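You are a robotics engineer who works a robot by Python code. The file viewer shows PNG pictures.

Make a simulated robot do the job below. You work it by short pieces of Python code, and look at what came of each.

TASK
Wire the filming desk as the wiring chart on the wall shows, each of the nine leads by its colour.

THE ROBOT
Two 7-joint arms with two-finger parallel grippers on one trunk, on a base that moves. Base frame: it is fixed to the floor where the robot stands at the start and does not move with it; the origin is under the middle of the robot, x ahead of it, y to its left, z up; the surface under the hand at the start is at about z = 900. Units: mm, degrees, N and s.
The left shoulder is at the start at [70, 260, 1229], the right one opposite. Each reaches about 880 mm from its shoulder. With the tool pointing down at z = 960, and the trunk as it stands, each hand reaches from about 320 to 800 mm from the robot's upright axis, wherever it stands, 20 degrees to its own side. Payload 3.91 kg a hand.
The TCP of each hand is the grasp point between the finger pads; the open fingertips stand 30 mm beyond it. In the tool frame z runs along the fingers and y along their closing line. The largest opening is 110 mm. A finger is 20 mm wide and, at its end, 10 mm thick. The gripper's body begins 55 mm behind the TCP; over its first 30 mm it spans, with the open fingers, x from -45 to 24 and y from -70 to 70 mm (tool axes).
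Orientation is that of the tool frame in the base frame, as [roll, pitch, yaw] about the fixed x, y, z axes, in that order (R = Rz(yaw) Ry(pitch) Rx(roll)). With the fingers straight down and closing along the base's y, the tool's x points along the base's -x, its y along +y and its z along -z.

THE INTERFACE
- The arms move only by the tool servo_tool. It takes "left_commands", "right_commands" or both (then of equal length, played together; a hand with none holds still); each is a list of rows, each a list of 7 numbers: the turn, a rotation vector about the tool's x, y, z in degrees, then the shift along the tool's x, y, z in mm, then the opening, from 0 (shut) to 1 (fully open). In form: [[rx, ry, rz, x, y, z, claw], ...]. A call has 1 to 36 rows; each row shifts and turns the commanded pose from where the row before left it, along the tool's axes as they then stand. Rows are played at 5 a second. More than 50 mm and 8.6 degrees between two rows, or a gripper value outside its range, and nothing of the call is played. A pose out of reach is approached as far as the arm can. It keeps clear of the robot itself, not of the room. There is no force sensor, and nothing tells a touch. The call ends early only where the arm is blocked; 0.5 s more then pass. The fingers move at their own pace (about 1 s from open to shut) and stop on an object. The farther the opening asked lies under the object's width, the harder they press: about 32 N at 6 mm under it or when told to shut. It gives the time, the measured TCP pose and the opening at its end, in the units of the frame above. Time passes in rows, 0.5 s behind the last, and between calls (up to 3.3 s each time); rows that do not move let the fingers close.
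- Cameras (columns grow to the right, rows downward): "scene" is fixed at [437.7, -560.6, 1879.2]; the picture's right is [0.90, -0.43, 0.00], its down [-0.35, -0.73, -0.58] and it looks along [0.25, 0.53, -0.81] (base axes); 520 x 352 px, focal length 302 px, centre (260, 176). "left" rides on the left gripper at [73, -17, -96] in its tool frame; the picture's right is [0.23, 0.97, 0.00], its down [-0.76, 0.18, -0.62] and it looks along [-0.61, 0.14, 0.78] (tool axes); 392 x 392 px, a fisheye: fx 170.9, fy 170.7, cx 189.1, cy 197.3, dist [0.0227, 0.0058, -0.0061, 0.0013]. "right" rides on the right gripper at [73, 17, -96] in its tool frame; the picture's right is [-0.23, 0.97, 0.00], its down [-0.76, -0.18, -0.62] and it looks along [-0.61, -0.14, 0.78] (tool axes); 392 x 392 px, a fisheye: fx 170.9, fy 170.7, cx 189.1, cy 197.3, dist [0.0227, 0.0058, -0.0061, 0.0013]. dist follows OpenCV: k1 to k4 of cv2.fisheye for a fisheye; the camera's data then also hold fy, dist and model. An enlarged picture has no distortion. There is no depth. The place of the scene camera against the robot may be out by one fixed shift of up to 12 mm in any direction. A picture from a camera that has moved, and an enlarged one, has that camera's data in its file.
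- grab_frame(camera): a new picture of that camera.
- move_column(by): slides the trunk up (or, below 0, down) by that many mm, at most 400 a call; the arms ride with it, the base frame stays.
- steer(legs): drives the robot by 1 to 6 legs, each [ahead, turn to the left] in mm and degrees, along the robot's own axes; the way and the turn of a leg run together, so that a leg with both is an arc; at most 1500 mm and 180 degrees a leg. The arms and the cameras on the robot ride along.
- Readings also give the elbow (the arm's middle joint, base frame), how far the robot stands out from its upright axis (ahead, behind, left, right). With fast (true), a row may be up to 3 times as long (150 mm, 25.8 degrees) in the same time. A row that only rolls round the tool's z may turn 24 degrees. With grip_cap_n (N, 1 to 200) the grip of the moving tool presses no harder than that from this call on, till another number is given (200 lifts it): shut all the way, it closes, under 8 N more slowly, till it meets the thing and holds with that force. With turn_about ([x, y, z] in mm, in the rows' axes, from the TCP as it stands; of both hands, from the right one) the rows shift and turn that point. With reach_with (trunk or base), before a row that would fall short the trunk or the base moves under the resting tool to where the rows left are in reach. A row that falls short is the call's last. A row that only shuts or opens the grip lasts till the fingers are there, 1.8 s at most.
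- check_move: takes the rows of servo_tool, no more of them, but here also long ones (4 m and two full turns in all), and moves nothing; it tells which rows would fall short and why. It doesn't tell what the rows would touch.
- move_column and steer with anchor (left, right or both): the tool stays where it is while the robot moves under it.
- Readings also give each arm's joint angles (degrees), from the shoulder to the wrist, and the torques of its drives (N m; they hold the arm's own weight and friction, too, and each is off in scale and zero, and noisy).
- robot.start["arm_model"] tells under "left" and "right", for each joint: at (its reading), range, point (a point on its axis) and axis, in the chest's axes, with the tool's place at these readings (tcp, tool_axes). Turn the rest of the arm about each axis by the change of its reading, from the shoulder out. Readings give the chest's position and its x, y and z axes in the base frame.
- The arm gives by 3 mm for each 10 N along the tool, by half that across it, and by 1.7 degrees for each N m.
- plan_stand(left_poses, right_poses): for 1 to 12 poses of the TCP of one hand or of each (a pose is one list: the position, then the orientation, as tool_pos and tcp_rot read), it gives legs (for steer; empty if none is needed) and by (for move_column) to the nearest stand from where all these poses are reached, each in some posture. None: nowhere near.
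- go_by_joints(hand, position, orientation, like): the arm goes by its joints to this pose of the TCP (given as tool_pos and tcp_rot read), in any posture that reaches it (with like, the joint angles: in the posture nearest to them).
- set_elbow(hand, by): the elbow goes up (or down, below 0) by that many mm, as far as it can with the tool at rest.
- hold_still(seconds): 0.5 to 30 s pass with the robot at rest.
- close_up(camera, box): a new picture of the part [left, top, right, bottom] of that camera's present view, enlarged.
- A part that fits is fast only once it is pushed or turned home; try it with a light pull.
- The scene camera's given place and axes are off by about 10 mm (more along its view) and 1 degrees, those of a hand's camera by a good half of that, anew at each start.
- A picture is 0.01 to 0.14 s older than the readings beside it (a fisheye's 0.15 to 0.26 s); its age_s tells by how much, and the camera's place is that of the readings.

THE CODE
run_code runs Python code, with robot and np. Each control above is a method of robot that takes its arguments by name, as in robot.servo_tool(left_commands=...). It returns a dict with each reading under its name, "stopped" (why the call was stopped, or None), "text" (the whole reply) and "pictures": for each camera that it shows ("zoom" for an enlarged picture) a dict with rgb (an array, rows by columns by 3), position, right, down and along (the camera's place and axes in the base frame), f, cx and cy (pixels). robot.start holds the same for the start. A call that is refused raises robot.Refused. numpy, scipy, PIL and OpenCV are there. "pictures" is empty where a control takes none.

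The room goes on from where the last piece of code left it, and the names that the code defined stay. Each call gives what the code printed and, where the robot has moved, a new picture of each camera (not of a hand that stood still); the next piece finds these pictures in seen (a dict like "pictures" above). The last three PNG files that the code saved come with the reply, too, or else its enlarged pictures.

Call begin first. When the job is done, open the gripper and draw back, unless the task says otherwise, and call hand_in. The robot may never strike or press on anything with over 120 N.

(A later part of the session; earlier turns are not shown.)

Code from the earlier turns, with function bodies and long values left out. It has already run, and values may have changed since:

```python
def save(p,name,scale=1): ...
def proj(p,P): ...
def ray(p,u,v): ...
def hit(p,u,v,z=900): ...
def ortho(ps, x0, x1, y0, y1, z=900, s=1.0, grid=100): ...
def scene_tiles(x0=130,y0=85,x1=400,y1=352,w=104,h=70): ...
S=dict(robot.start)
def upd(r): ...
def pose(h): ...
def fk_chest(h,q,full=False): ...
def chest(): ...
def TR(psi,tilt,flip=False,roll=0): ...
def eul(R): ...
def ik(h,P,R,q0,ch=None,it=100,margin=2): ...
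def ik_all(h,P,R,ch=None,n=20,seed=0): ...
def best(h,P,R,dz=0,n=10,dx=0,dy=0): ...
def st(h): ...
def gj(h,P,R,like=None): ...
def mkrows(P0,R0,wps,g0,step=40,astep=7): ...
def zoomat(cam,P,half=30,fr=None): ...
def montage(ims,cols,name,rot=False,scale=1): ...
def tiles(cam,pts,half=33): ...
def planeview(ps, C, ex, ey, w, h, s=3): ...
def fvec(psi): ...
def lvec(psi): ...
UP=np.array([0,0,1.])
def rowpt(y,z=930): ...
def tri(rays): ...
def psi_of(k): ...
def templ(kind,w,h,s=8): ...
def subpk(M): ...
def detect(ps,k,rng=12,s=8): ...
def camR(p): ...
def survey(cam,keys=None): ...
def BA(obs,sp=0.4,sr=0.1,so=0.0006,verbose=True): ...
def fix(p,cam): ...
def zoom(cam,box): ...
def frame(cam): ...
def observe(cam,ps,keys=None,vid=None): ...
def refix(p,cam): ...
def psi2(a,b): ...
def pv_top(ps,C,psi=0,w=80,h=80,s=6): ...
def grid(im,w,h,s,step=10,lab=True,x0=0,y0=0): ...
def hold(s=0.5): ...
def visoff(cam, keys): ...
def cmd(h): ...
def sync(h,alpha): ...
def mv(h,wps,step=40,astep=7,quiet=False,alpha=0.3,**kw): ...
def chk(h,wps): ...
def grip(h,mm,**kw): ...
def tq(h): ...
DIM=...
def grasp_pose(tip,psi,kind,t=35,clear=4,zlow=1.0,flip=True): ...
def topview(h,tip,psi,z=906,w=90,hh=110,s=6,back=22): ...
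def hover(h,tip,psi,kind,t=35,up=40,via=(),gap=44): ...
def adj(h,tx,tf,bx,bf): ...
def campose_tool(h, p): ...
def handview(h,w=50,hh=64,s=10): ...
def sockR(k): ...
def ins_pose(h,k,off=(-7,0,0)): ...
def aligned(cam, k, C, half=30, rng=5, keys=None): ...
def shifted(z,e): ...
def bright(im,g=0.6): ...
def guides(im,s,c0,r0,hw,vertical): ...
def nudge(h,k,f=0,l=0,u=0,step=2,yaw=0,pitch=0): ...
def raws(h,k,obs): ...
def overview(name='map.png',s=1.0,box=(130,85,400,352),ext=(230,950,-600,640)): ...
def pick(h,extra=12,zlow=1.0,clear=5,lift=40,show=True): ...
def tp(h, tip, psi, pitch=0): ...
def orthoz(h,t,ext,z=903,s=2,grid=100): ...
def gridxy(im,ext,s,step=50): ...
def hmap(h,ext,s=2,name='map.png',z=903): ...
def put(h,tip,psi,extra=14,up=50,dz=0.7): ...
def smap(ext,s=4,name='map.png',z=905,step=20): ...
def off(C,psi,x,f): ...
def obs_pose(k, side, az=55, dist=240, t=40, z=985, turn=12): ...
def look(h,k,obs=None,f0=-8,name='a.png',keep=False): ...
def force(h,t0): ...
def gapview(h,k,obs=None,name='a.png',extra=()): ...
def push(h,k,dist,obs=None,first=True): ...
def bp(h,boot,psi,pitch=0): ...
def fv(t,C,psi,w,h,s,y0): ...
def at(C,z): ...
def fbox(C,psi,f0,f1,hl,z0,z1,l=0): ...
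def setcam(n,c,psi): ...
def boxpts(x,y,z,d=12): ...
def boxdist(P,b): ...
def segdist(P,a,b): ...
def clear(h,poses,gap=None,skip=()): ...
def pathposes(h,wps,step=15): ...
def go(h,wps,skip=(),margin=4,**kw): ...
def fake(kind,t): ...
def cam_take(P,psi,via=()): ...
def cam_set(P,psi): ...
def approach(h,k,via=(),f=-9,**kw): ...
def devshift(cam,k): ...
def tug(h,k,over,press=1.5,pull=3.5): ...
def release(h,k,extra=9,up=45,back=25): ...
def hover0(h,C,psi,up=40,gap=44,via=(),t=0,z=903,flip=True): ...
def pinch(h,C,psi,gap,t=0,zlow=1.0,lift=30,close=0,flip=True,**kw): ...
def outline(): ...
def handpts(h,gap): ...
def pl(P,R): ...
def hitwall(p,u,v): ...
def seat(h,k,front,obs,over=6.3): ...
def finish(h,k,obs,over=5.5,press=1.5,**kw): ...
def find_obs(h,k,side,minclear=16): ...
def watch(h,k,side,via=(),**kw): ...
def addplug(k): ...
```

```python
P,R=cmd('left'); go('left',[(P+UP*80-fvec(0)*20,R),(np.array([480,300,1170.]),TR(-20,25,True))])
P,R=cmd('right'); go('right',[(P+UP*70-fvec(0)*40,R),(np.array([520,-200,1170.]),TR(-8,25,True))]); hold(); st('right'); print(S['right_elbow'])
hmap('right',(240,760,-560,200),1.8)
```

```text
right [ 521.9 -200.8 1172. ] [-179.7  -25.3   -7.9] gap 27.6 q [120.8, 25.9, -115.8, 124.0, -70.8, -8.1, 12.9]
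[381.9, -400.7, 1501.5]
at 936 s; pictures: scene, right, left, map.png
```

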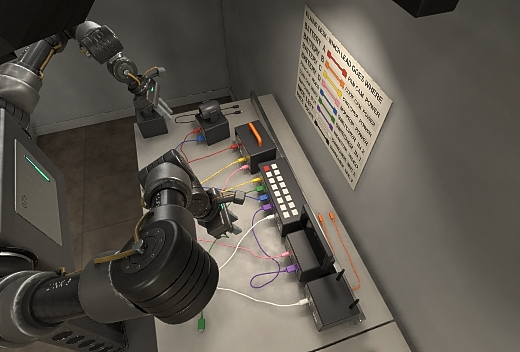

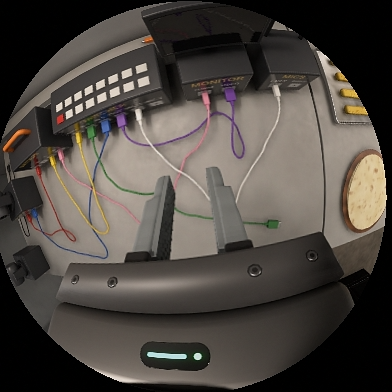

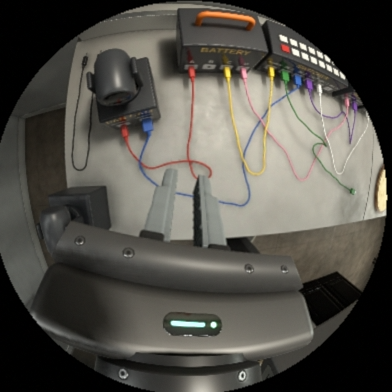

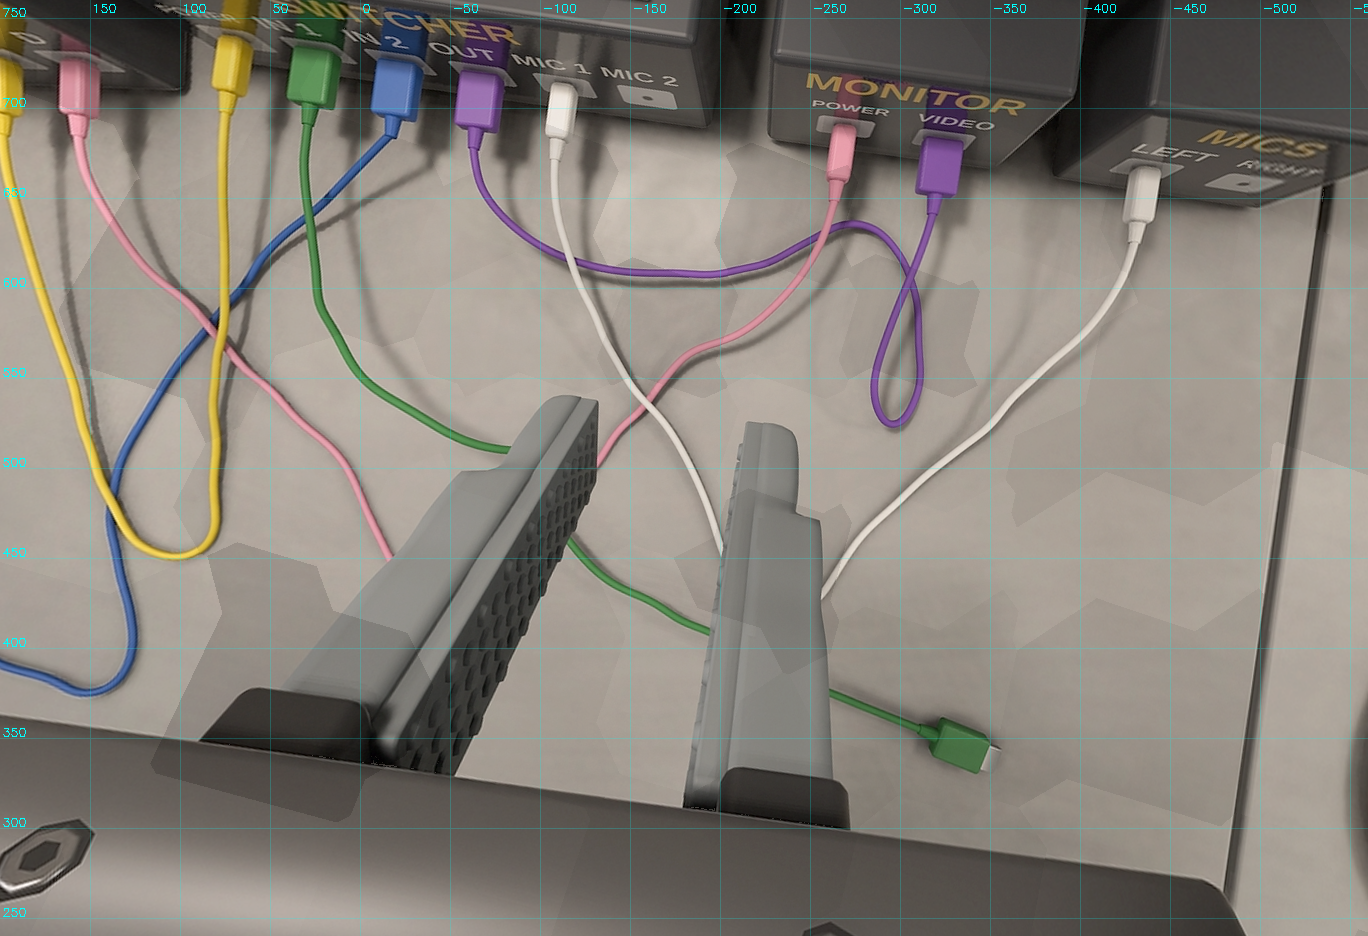

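```python
hover0('right',[344,-333],72,gap=56,via=[(np.array([420,-300,1100.]),TR(40,10,True))],z=906); st('right')
Pp=np.array([410,45,931.])
print(chk('right',[(np.array([380,-300,1100.]),TR(60,0,True)),(np.array([420,-200,1160.]),TR(-30,0,True)),(np.array([390,-80,1120.]),TR(-100,0,True)),(np.array([360,0,1020.]),TR(-145,0,True)),(Pp,TR(-150,0,True))]))
```

```text
right [ 343.8 -333.3  970.3] [180.    0.1  71.9] gap 55.5 q [96.3, 52.2, -125.2, 134.9, -65.0, -17.8, -84.4]
every row is in reach
at 940 s; pictures: scene, right, top.png
```

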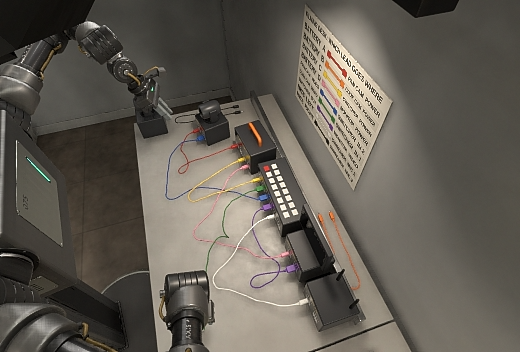

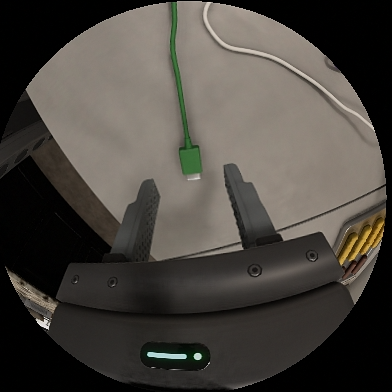

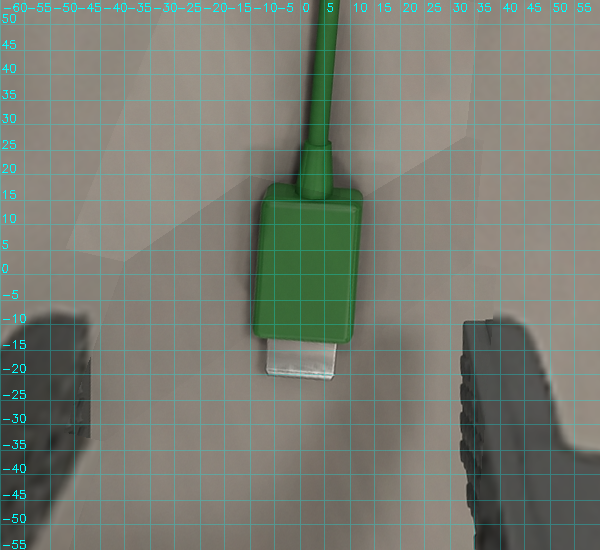

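```python
h='right'
C=off([344,-333],72,1.6,2)
pinch(h,C,67.7,36,lift=50)
go(h,[(np.array([380,-290,1100.]),TR(55,0,True)),(np.array([430,-190,1180.]),TR(-30,0,True)),(np.array([400,-90,1140.]),TR(-100,0,True)),(np.array([360,-10,1030.]),TR(-145,0,True)),(np.array([400,40,975.]),TR(-150,0,True))],step=25); hold()
st(h); save(zoom('scene',[130,130,330,330]),'a.png',2)
```

```text
gap 18.7
right [399.3  39.4 978.5] [ 179.7    0.  -149. ] gap 18.8 q [90.1, -8.0, -110.1, 99.2, -69.8, -3.0, 165.8]
at 956 s; pictures: scene, right, a.png
```

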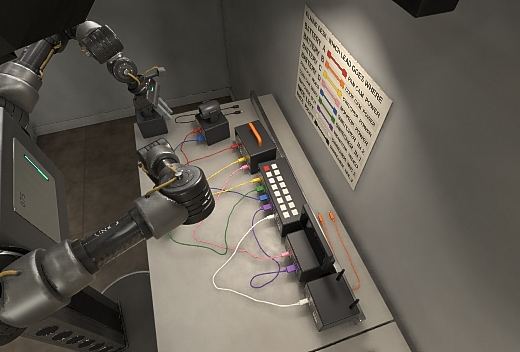

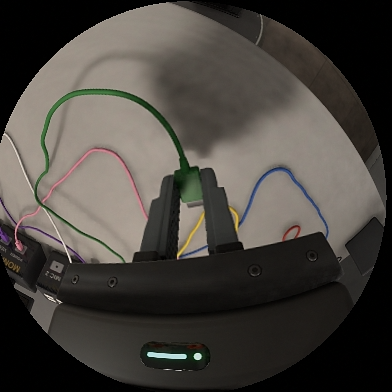

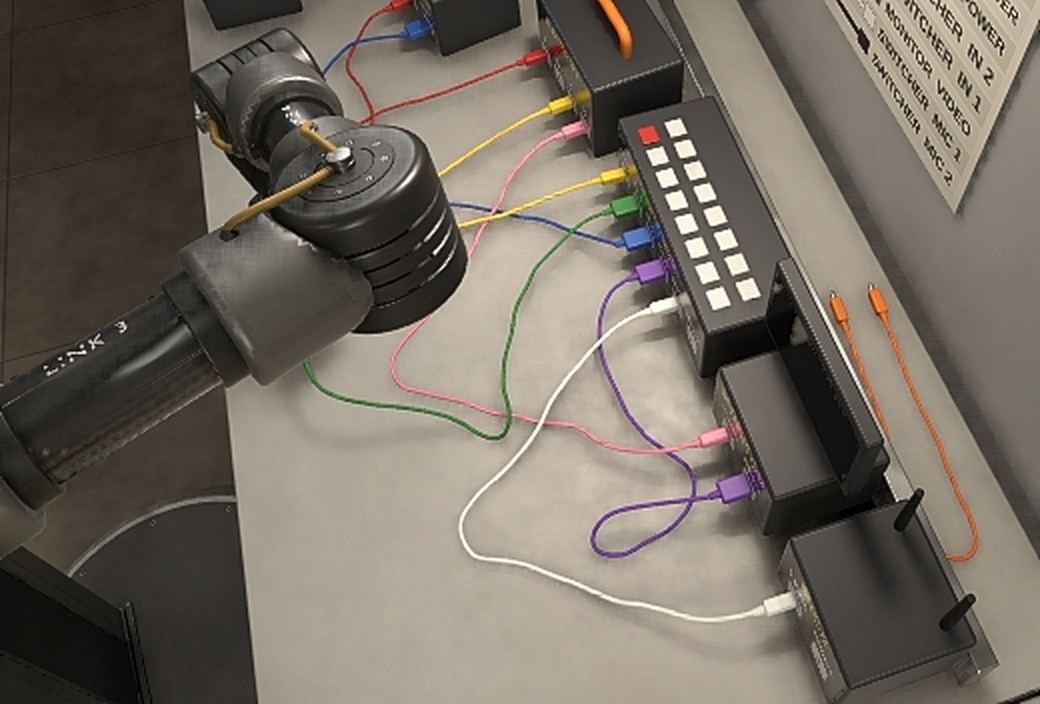

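```python
h='right'; R=TR(-149,0,True)
go(h,[(np.array([400,50,945.]),R,None,15),(np.array([400,50,931.5]),R,None,4)]); hold()
grip(h,36); hold()
go(h,[(np.array([400,50,950.]),R,None,8),(np.array([410,20,1060.]),TR(-120,0,True)),(np.array([450,-200,1170.]),TR(-50,10,True)),(np.array([430,-470,1200.]),TR(-30,10,True))]); st(h)
smap((220,950,-560,650),1.25,'map.png',905,50)
```

```text
right at [ 433.5 -472.1 1201.9] err [ 3.5 -2.1  1.9] rot err [ 0.22 -0.01  0.73] gap 35.9
right [ 433.5 -472.1 1201.9] [-179.8   -9.9  -29.3] gap 35.9 q [143.9, 63.2, -134.3, 119.4, -82.2, 12.1, -11.8]
at 965 s; pictures: scene, right, map.png
```

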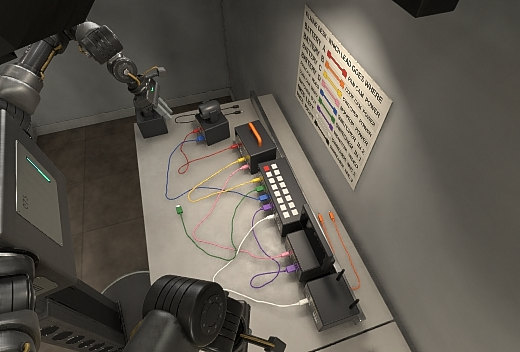

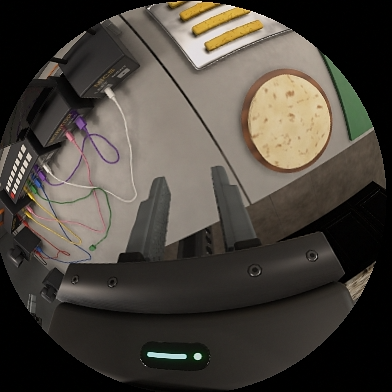

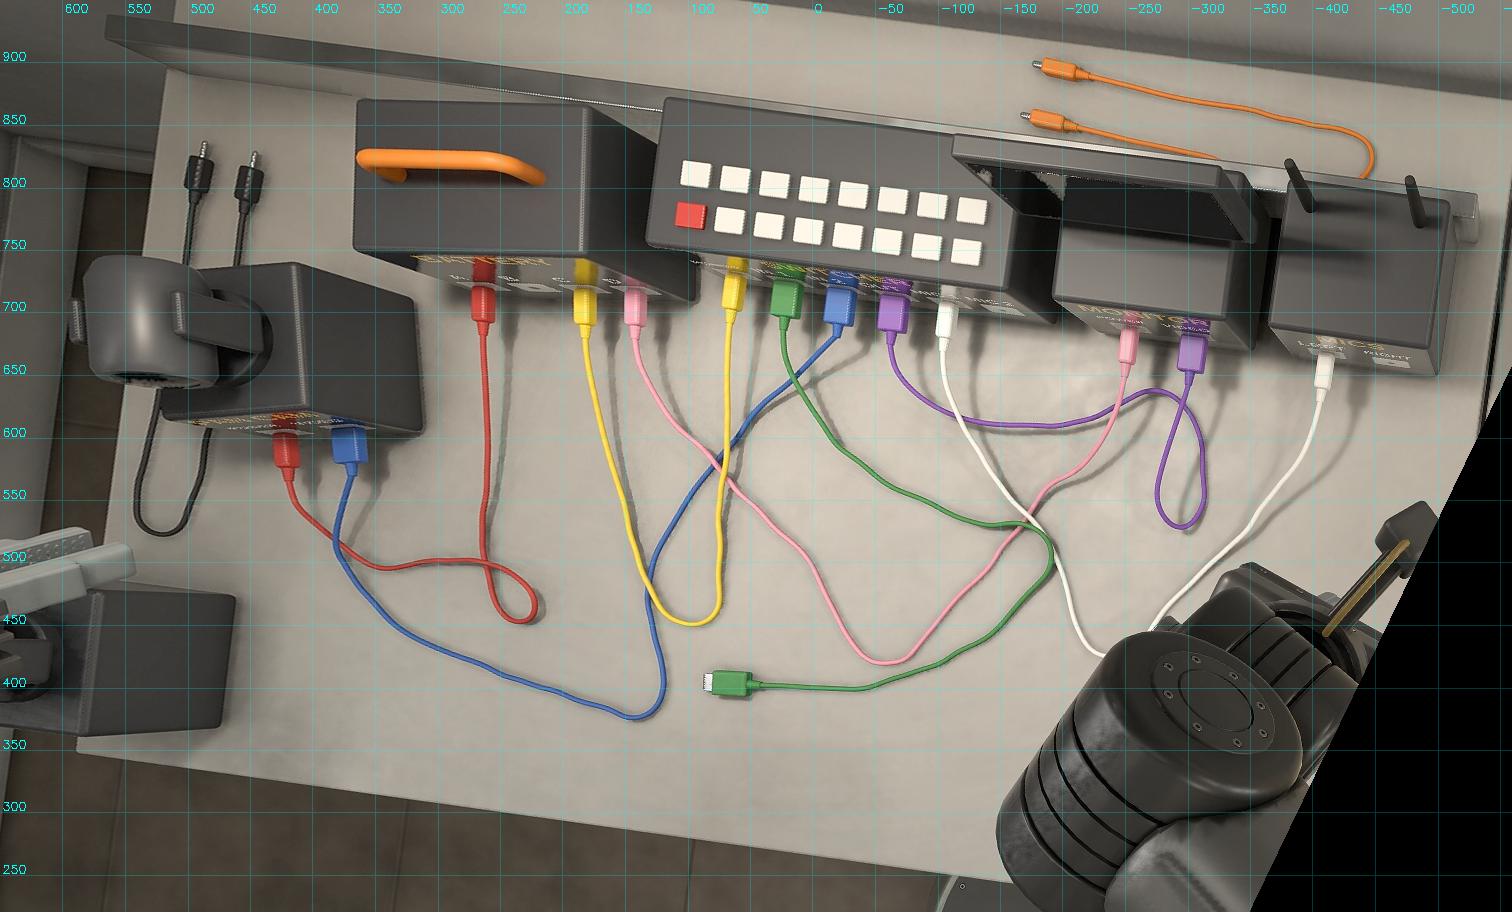

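```python
h='left'; print(DIM); print(S['left_elbow'])
go(h,[(np.array([540,440,1170.]),TR(0,5,True),40/110)]); print(S['left_elbow'])
go(h,[(np.array([562,525,1080.]),TR(0,0,True))]); print(S['left_elbow']); hold()
hmap(h,(470,850,400,620),2.6)
```

```text
{'dc': {'L': 28, 'W': 12, 'H': 12, 'pin': 9, 'pw': 5.5, 'ph': 5.5}, 'a': {'L': 28, 'W': 12, 'H': 12, 'pin': 14, 'pw': 3.5, 'ph': 3.5}, 'v': {'L': 28, 'W': 20, 'H': 10, 'pin': 9, 'pw': 14, 'ph': 4.5}}
[286.7, 559.7, 1416.6]
near [(5.0, 'wrist', 'soft1', 10), (32.3, 'cam', 'soft1', 10)]
[295.3, 532.7, 1457.6]
TOO CLOSE [(-31.6, 'wrist', 'soft1', 5), (31.7, 'cam', 'soft1', 0), (54.4, 'body', 'soft1', 0), (62.9, 'finger', 'panhead', 3)] 9 [ 554.6   496.57 1110.05]
Traceback (most recent call last):
  File "code170", line 3, in <module>
    go(h,[(np.array([562,525,1080.]),TR(0,0,True))]); print(S['left_elbow']); hold()
    ~~^^^^^^^^^^^^^^^^^^^^^^^^^^^^^^^^^^^^^^^^^^^^^^
  File "code72", line 47, in go
    if cl[0][0]<margin: print('TOO CLOSE',cl[:4],len(pp),pp[cl[0][3]][0]); raise RuntimeError('clearance')
                                                                           ^^^^^^^^^^^^^^^^^^^^^^^^^^^^^^^
RuntimeError: clearance
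at 967 s; pictures: scene, left
```

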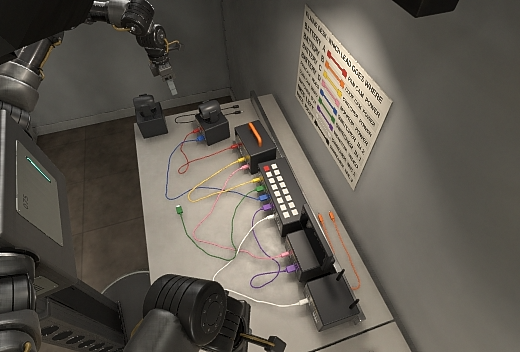

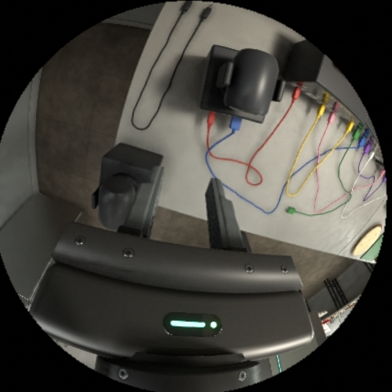

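```python
zs=zoom('scene',[0,0,200,135])
go('right',[(np.array([480,-380,1240.]),TR(20,45,True)),(np.array([520,-230,1300.]),TR(70,100,True))]); hold(); st('right')
f1=frame('right'); z1=zoomat('right',[560,560,1500],70)
montage([bright(zs['rgb']),bright(f1['rgb']),bright(z1['rgb'])],3,'a.png',scale=1.3)
```

```text
right [ 523.7 -227.9 1299.4] [   0.9  -80.1 -110.3] gap 35.9 q [100.5, 67.4, -121.4, 115.5, 29.7, 25.1, -91.6]
at 972 s; pictures: scene, right
```

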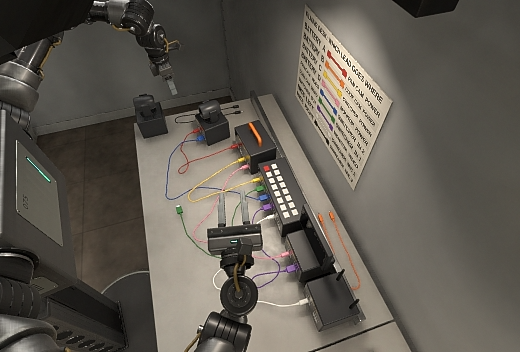

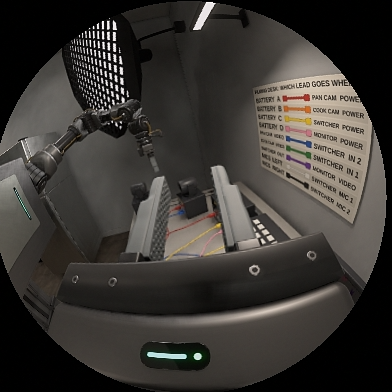

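```python
def rect(cam,C,f=330,W=700,H=700):
    fr=frame(cam); o=fr['position']; a=np.array(C,float)-o; a/=np.linalg.norm(a); r=np.cross(a,UP); r/=np.linalg.norm(r); d=np.cross(a,r)
    pts=[o+800*(a+r*i*0.25+d*j*0.25) for i in range(-2,3) for j in range(-2,3)]
    t=tiles(cam,pts,45)
    im=planeview([fr],o+a*f,r,-d,W,H,1); im2=planeview(t,o+a*f,r,-d,W,H,1); m=im2.sum(2)>0; im[m]=im2[m]
    return dict(rgb=im,position=o,right=r,down=d,along=a,f=f,cx=W/2,cy=H/2)
v1=rect('right',[480,600,1600],600)
go('right',[(np.array([640,-60,1330.]),TR(90,100,True))]); hold()
v2=rect('right',[480,600,1600],480)
montage([bright(v1['rgb'],0.5),bright(v2['rgb'],0.5)],2,'b.png')
print(v1['position'],v2['position'])
```

```text
[ 504.32 -329.2  1359.76] [ 655.98 -158.53 1390.24]
at 974 s; pictures: scene, right, b.png
```

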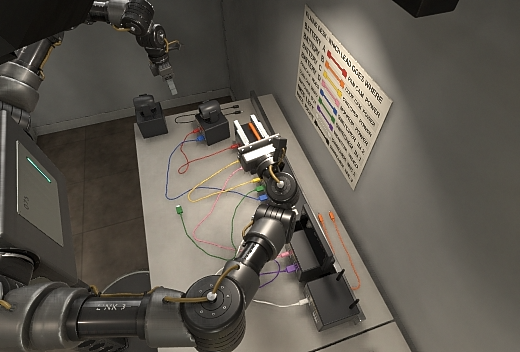

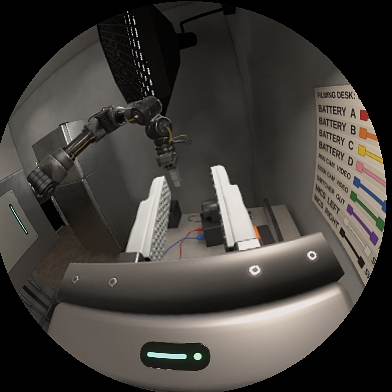

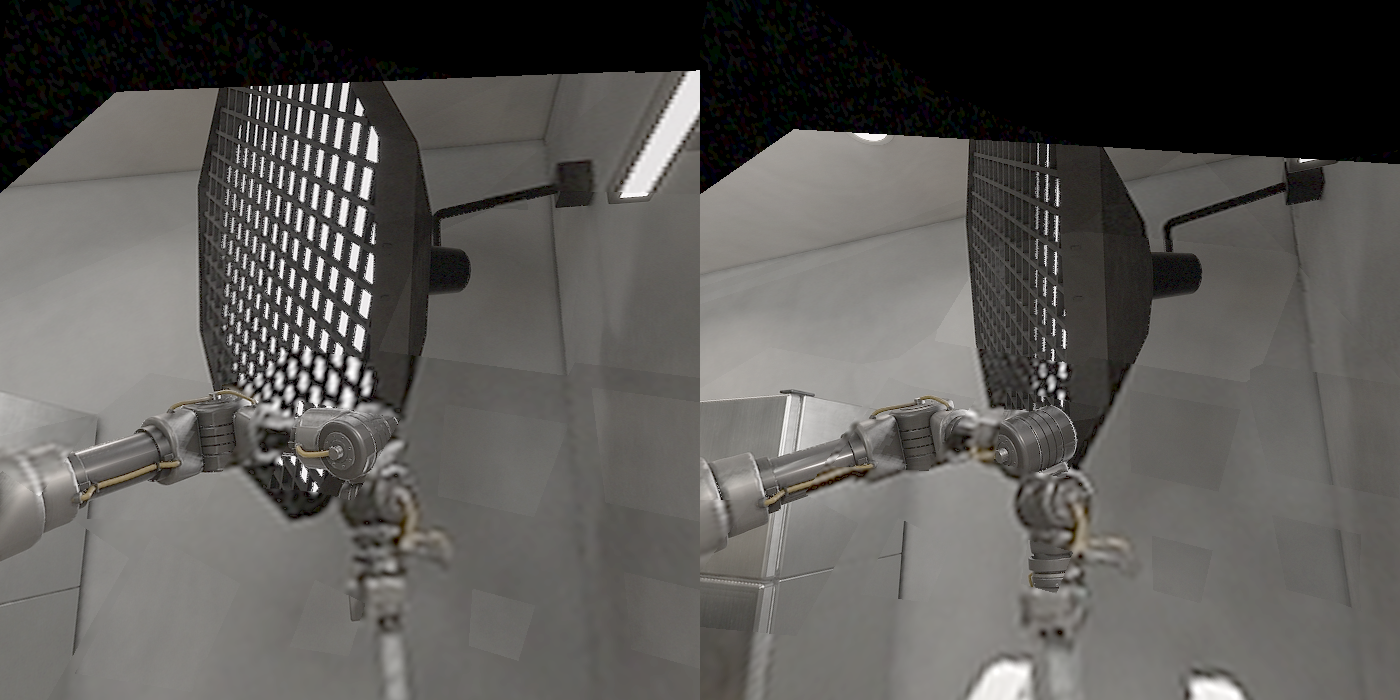

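```python
go('right',[(np.array([520,-260,1300.]),TR(60,80,True)),(np.array([470,-420,1240.]),TR(10,40,True)),(np.array([430,-560,1220.]),TR(-30,15,True))]); st('right')
h='left'
go(h,[(np.array([535,440,1060.]),TR(0,0,True)),(np.array([560,525,1000.]),TR(0,0,True))],step=25); print(S['left_elbow'])
hover0(h,[565,540],0,up=40,gap=40,z=902); print(S['left_elbow'])
```

```text
right at [ 435.  -558.5 1220.5] err [5.  1.5 0.5] rot err [0.27 0.08 0.35] gap 35.9
right [ 435.  -558.5 1220.5] [-179.8  -14.8  -29.7] gap 35.9 q [156.7, 69.0, -146.4, 109.5, -83.8, 8.2, -28.9]
near [(5.1, 'wrist', 'soft1', 2), (35.4, 'body', 'cookhead', 11)]
[334.2, 532.3, 1349.7]
[342.4, 521.8, 1329.4]
at 983 s; pictures: scene, right, left, top.png
```

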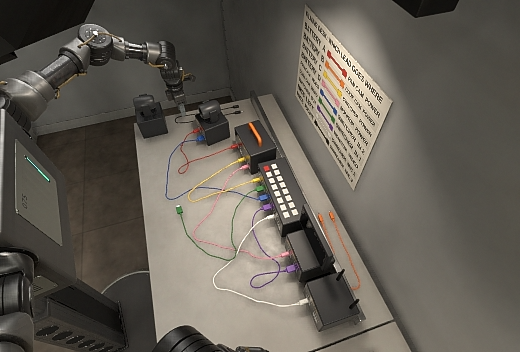

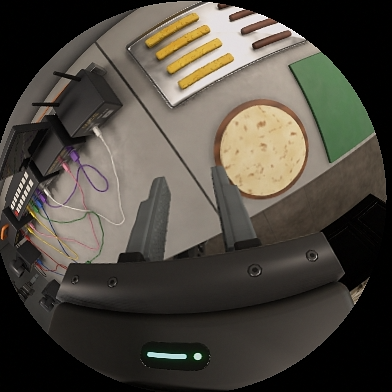

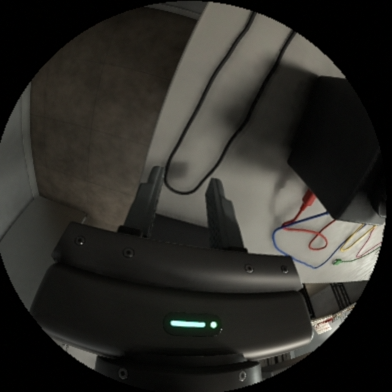

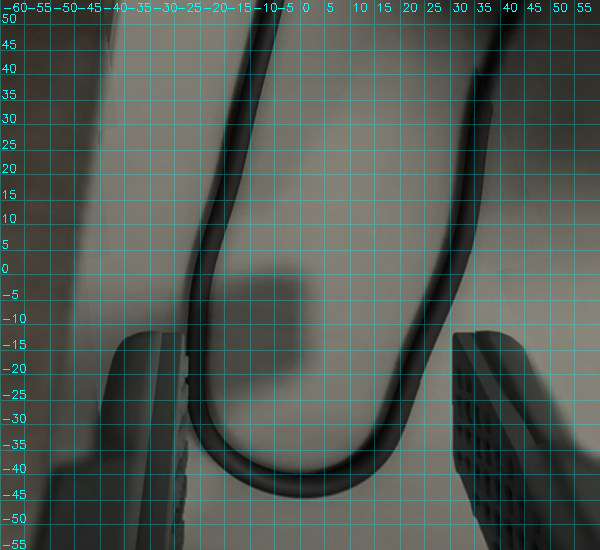

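```python
h='left'
C=off([565,540],0,23.5,-15)
pinch(h,C,-20,22,zlow=0.7,lift=40); hold()
save(bright(frame(h)['rgb']),'a.png',2)
print(chk(h,[(np.array([545,490,1030.]),TR(-10,5,True)),(np.array([535,440,1130.]),TR(0,20,True)),(np.array([535,435,1290.]),TR(0,50,True)),(np.array([510,380,1385.]),TR(0,55,True)),(np.array([440,100,1385.]),TR(-30,50,True)),(np.array([420,-380,1330.]),TR(-60,45,True)),(np.array([420,-380,1250.]),TR(-60,35,True)),(np.array([330,-120,940.]),TR(-70,0,True))]))
```

```text
gap 2.9
left hand would fall short: row 11, 12, 13, 14, 15 (row 11: the arm would meet the robot's body; short by 110.0 mm and 7.0 degrees; another posture of the arm reaches the last pose; with reach_with the robot looks for a place from which the rows are in reach)
at 990 s; pictures: scene, left, a.png
```

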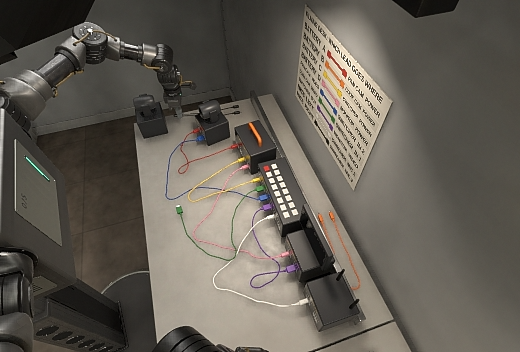

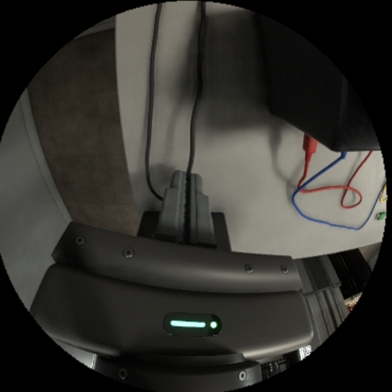

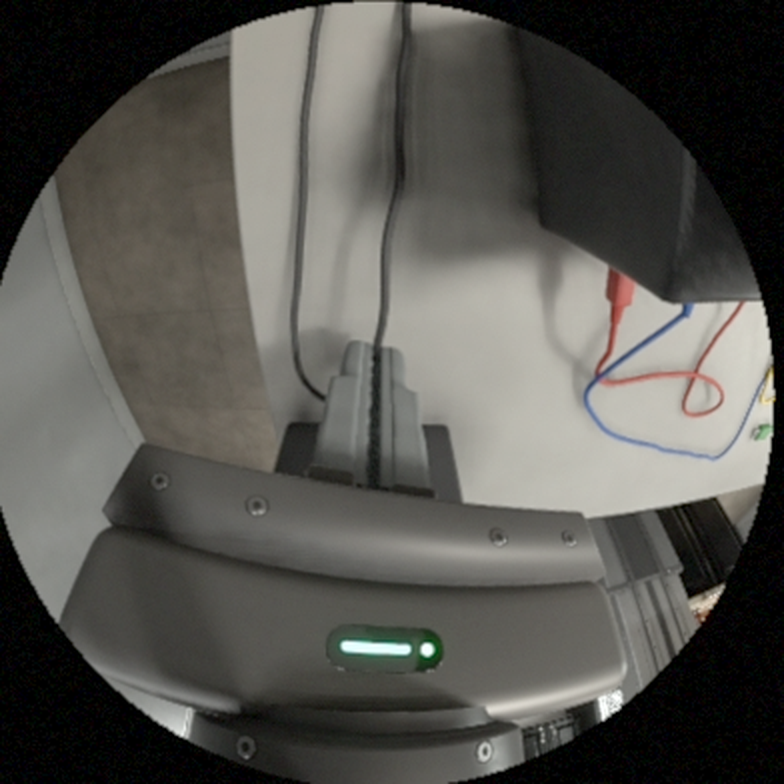

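```python
h='left'
pre=[(np.array([545,490,1030.]),TR(-10,5,True)),(np.array([535,440,1130.]),TR(0,20,True)),(np.array([535,435,1290.]),TR(0,50,True)),(np.array([510,380,1385.]),TR(0,55,True))]
for mid,end in [(([520,100,1385.],-30,45),([500,-350,1290.],-70,45)),(([520,100,1385.],-40,45),([480,-380,1290.],-80,55)),(([520,100,1385.],-30,35),([500,-300,1290.],-60,30)),(([520,100,1385.],-40,45),([440,-380,1280.],-90,50)),(([520,100,1385.],-40,45),([520,-420,1280.],-70,60))]:
    w=pre+[(np.array(mid[0]),TR(mid[1],mid[2],True)),(np.array(end[0]),TR(end[1],end[2],True))]
    print(end,chk(h,w)[:150]); print('   ',chk(h,w+[(np.array([340,-110,940.]),TR(-75,10,True))])[:150])
```

```text
([500, -350, 1290.0], -70, 45) left hand would fall short: row 11 (row 11: the arm would meet the robot's body; short by 47.0 mm and 4.0 degrees; no clear posture reaches the last p
    left hand would fall short: row 11, 12 (row 11: the arm would meet the robot's body; short by 47.0 mm and 4.0 degrees; another posture of the arm reac
([480, -380, 1290.0], -80, 55) left hand would fall short: row 11 (row 11: joint 2 at its end (1 is at the shoulder); short by 19.0 mm and 2.0 degrees; no clear posture reaches the 
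    left hand would fall short: row 11, 12 (row 11: joint 2 at its end (1 is at the shoulder); short by 19.0 mm and 2.0 degrees; another posture of the ar
([500, -300, 1290.0], -60, 30) left hand would fall short: row 10 (row 10: the arm would meet the robot's body; short by 69.0 mm and 5.0 degrees; no clear posture reaches the last p
    left hand would fall short: row 10, 11 (row 10: the arm would meet the robot's body; short by 69.0 mm and 5.0 degrees; another posture of the arm reac
([440, -380, 1280.0], -90, 50) left hand would fall short: row 11 (row 11: joint 2 at its end (1 is at the shoulder); short by 30.0 mm and 3.0 degrees; no clear posture reaches the 
    left hand would fall short: row 11, 12 (row 11: joint 2 at its end (1 is at the shoulder); short by 30.0 mm and 3.0 degrees; another posture of the ar
([520, -420, 1280.0], -70, 60) left hand would fall short: row 11 (row 11: joint 2 at its end (1 is at the shoulder); short by 65.0 mm and 4.0 degrees; no clear posture reaches the 
    left hand would fall short: row 11, 12 (row 11: joint 2 at its end (1 is at the shoulder); short by 65.0 mm and 4.0 degrees; another posture of the ar
at 990 s; pictures: scene
```

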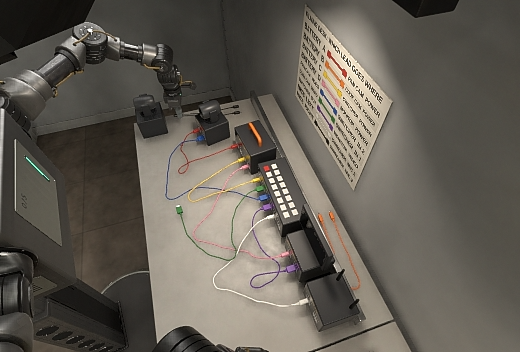

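```python
for end in [([400,-310,1275.],-85,50),([380,-310,1275.],-90,55),([400,-330,1275.],-85,55),([380,-290,1275.],-90,45),([360,-320,1275.],-100,55)]:
    w=pre+[(np.array([500,100,1385.]),TR(-40,45,True)),(np.array([440,-200,1330.]),TR(-75,50,True)),(np.array(end[0]),TR(end[1],end[2],True))]
    print(end,chk(h,w+[(np.array([360,-150,1110.]),TR(-85,25,True)),(np.array([330,20,940.]),TR(-80,0,True))])[:170])
```

```text
([400, -310, 1275.0], -85, 50) every row is in reach
([380, -310, 1275.0], -90, 55) every row is in reach
([400, -330, 1275.0], -85, 55) every row is in reach
([380, -290, 1275.0], -90, 45) every row is in reach
([360, -320, 1275.0], -100, 55) every row is in reach
at 990 s; pictures: scene
```

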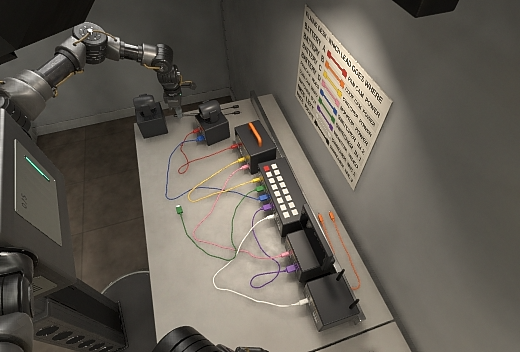

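```python
h='left'
go(h,pre[:2],step=20); print(S['left_elbow'])
go(h,[(np.array([535,435,1230.]),TR(0,42,True))],step=20); hold(); print(S['left_elbow'])
save(bright(zoom('scene',[100,40,280,162])['rgb']),'a.png',2)
```

```text
TOO CLOSE [(-1.5, 'wrist', 'soft1', 10), (29.0, 'body', 'cookhead', 2), (37.1, 'body', 'cook', 0), (43.5, 'wrist', 'cookhead', 0)] 13 [ 537.5  452.5 1105. ]
Traceback (most recent call last):
  File "code177", line 2, in <module>
    go(h,pre[:2],step=20); print(S['left_elbow'])
    ~~^^^^^^^^^^^^^^^^^^^
  File "code72", line 47, in go
    if cl[0][0]<margin: print('TOO CLOSE',cl[:4],len(pp),pp[cl[0][3]][0]); raise RuntimeError('clearance')
                                                                           ^^^^^^^^^^^^^^^^^^^^^^^^^^^^^^^
RuntimeError: clearance
at 990 s; pictures: scene
```

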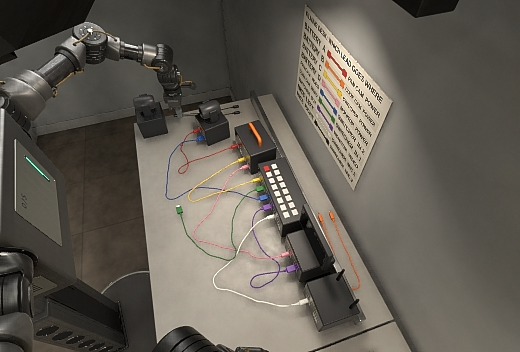

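```python
h='left'
go(h,[(np.array([545,480,1030.]),TR(-10,3,True)),(np.array([535,435,1075.]),TR(0,8,True)),(np.array([535,432,1140.]),TR(0,22,True))],step=20); print(S['left_elbow'])
go(h,[(np.array([535,432,1230.]),TR(0,42,True))],step=20); hold(); print(S['left_elbow'])
save(bright(zoom('scene',[100,40,280,162])['rgb']),'a.png',2)
```

```text
[257.7, 585.4, 1395.5]
[206.6, 605.1, 1398.0]
at 995 s; pictures: scene, left, a.png
```

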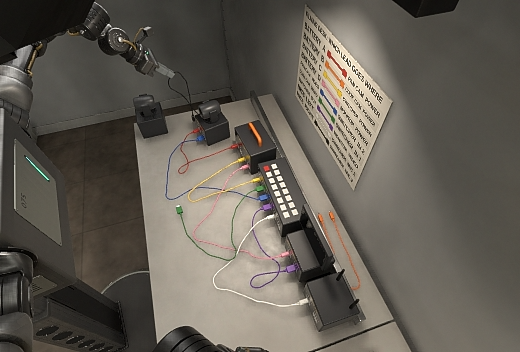

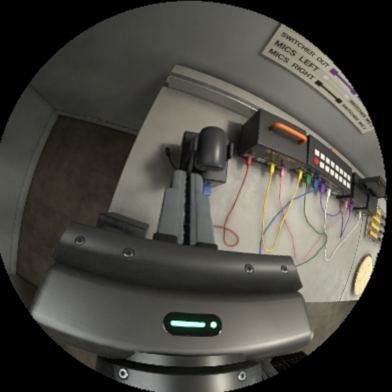

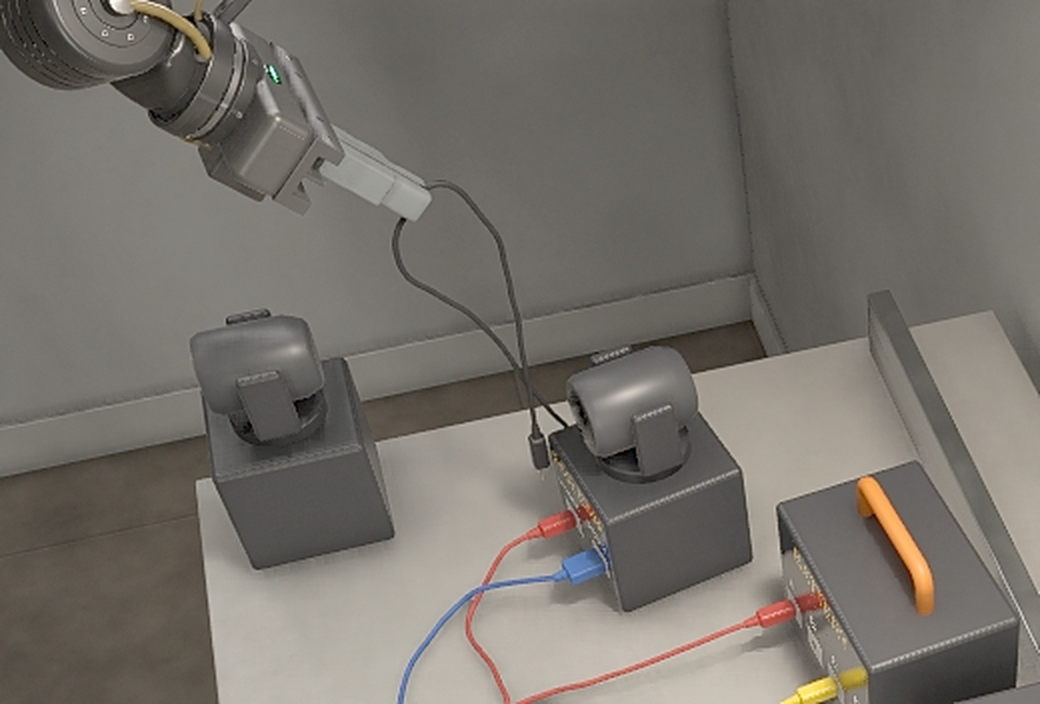

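```python
h='left'
go(h,[(np.array([505,432,1300.]),TR(0,50,True)),(np.array([485,410,1375.]),TR(0,55,True))],step=15); hold(1.5); print(S['left_elbow'])
save(bright(zoom('scene',[90,20,290,155])['rgb']),'a.png',2)
```

```text
[163.6, 605.4, 1459.9]
at 999 s; pictures: scene, left, a.png
```

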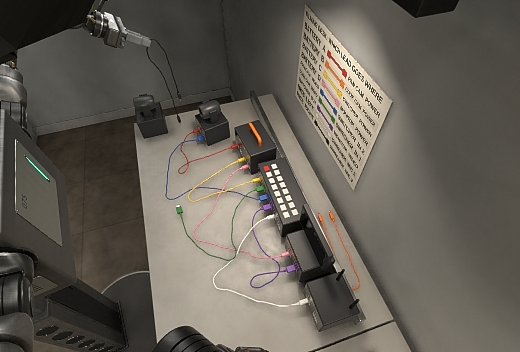

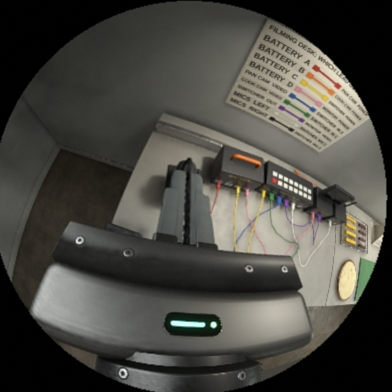

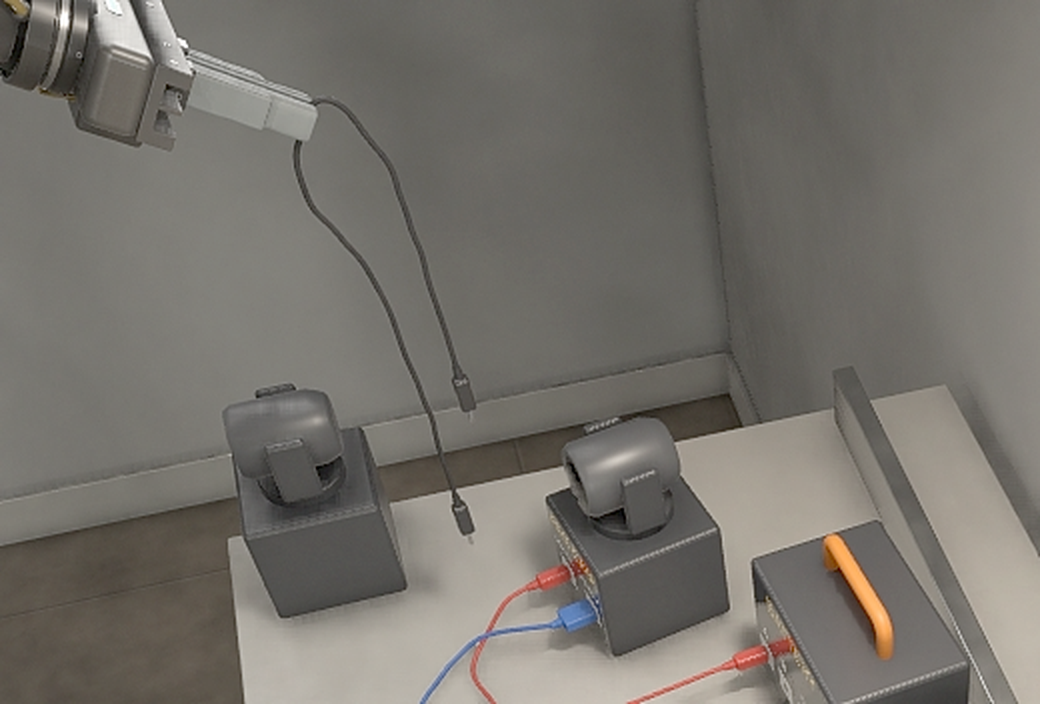

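```python
h='left'
go(h,[(np.array([490,100,1375.]),TR(-40,48,True)),(np.array([430,-200,1340.]),TR(-75,50,True)),(np.array([385,-310,1320.]),TR(-88,55,True))],step=22); hold(2); print(S['left_elbow'],S['right_elbow'])
save(bright(zoomat('right',[385,-340,1000],70)['rgb']),'a.png',2)
```

```text
[389.6, 140.5, 1497.1] [154.4, -610.8, 1461.6]
at 1009 s; pictures: scene, left, a.png
```

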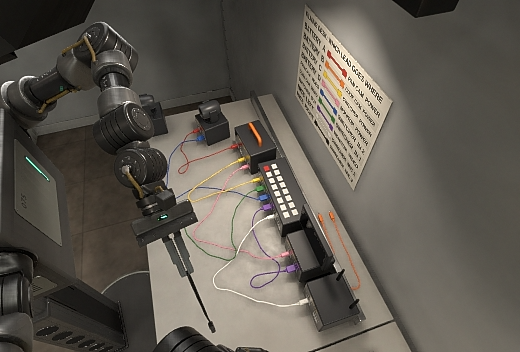

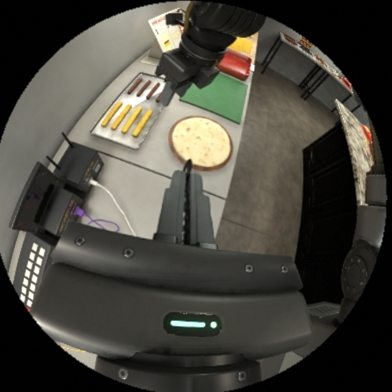

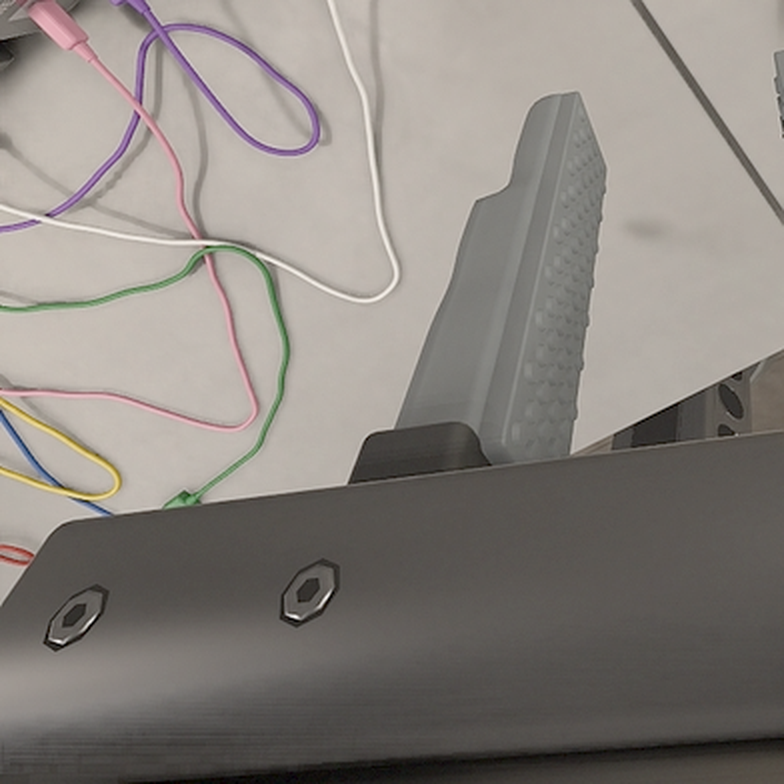

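```python
h='left'
go(h,[(np.array([388,-310,1280.]),TR(-88,55,True)),(np.array([340,-240,1190.]),TR(-88,42,True)),(np.array([338,-130,1090.]),TR(-88,22,True))],step=15); hold()
save(bright(zoom('scene',[130,200,330,335])['rgb']),'a.png',2)
```

```text
at 1017 s; pictures: scene, left, a.png
```

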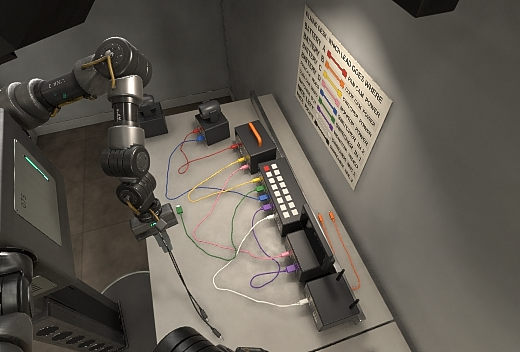

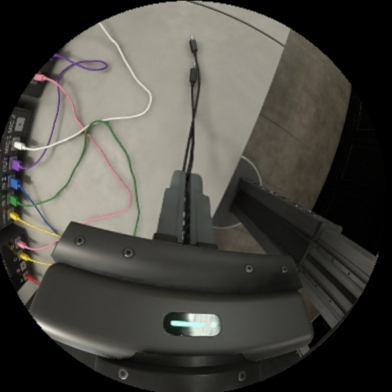

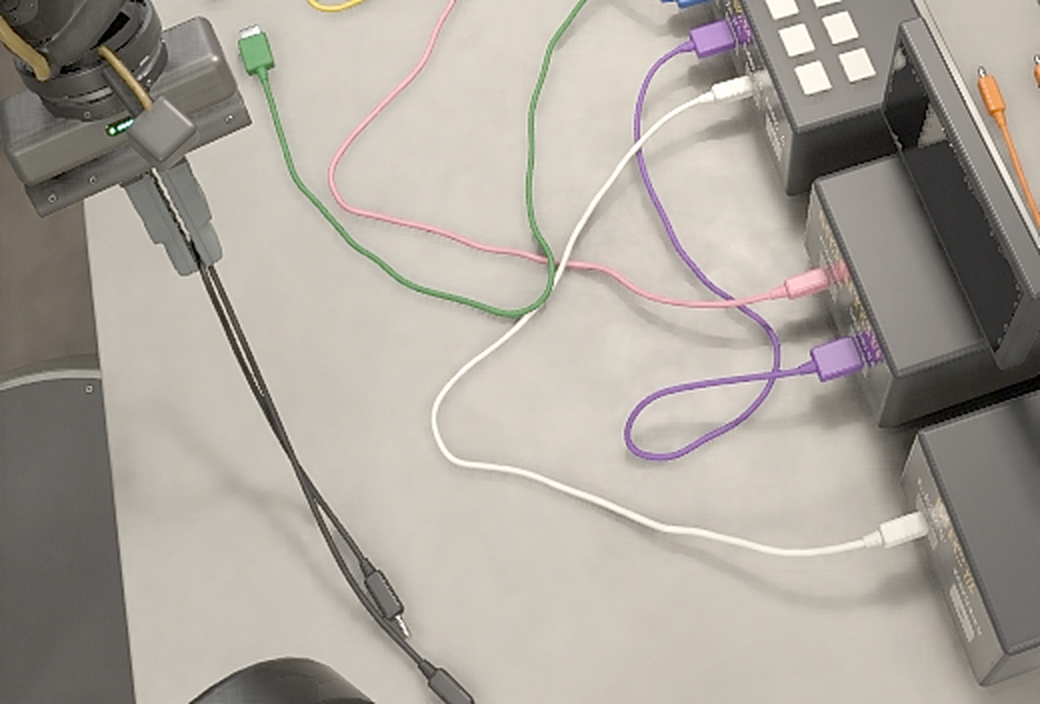

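```python
h='left'
go(h,[(np.array([338,-70,1010.]),TR(-88,8,True)),(np.array([336,-40,950.]),TR(-88,0,True)),(np.array([336,-38,934.]),TR(-88,0,True),None,6)],step=15); hold()
grip(h,24); hold()
go(h,[(np.array([336,-38,960.]),TR(-88,0,True),None,10),(np.array([350,-120,1090.]),TR(-88,20,True))]); hold()
hmap(h,(240,520,-480,120),2.4)
```

```text
at 1026 s; pictures: scene, left, map.png
```

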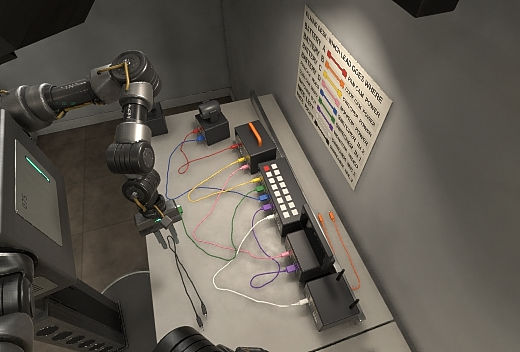

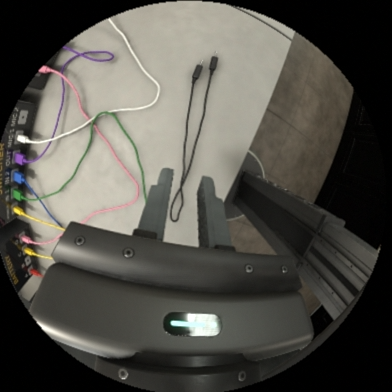

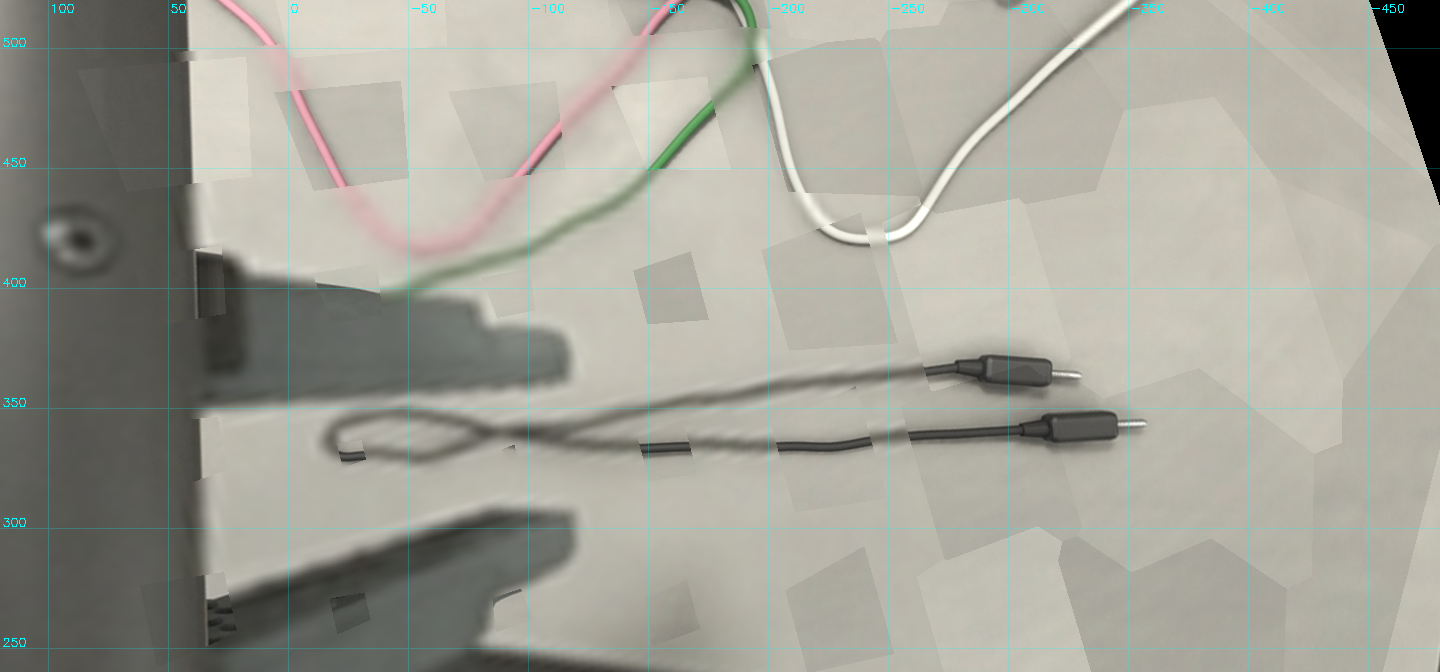

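```python
go('left',[(np.array([450,80,1170.]),TR(-55,25,True))])
hover('right',[364,-331],-94,'a',via=[(np.array([400,-400,1120.]),TR(-70,25,True))]); st('right'); print(S['right_elbow'])
```

```text
right [ 368.6 -279.2  970.4] [-179.9  -34.9  -93.9] gap 43.7 q [97.8, 4.8, -139.3, 123.0, -75.6, -2.5, 116.8]
[449.7, -271.8, 1364.3]
at 1031 s; pictures: scene, right, left, top.png
```

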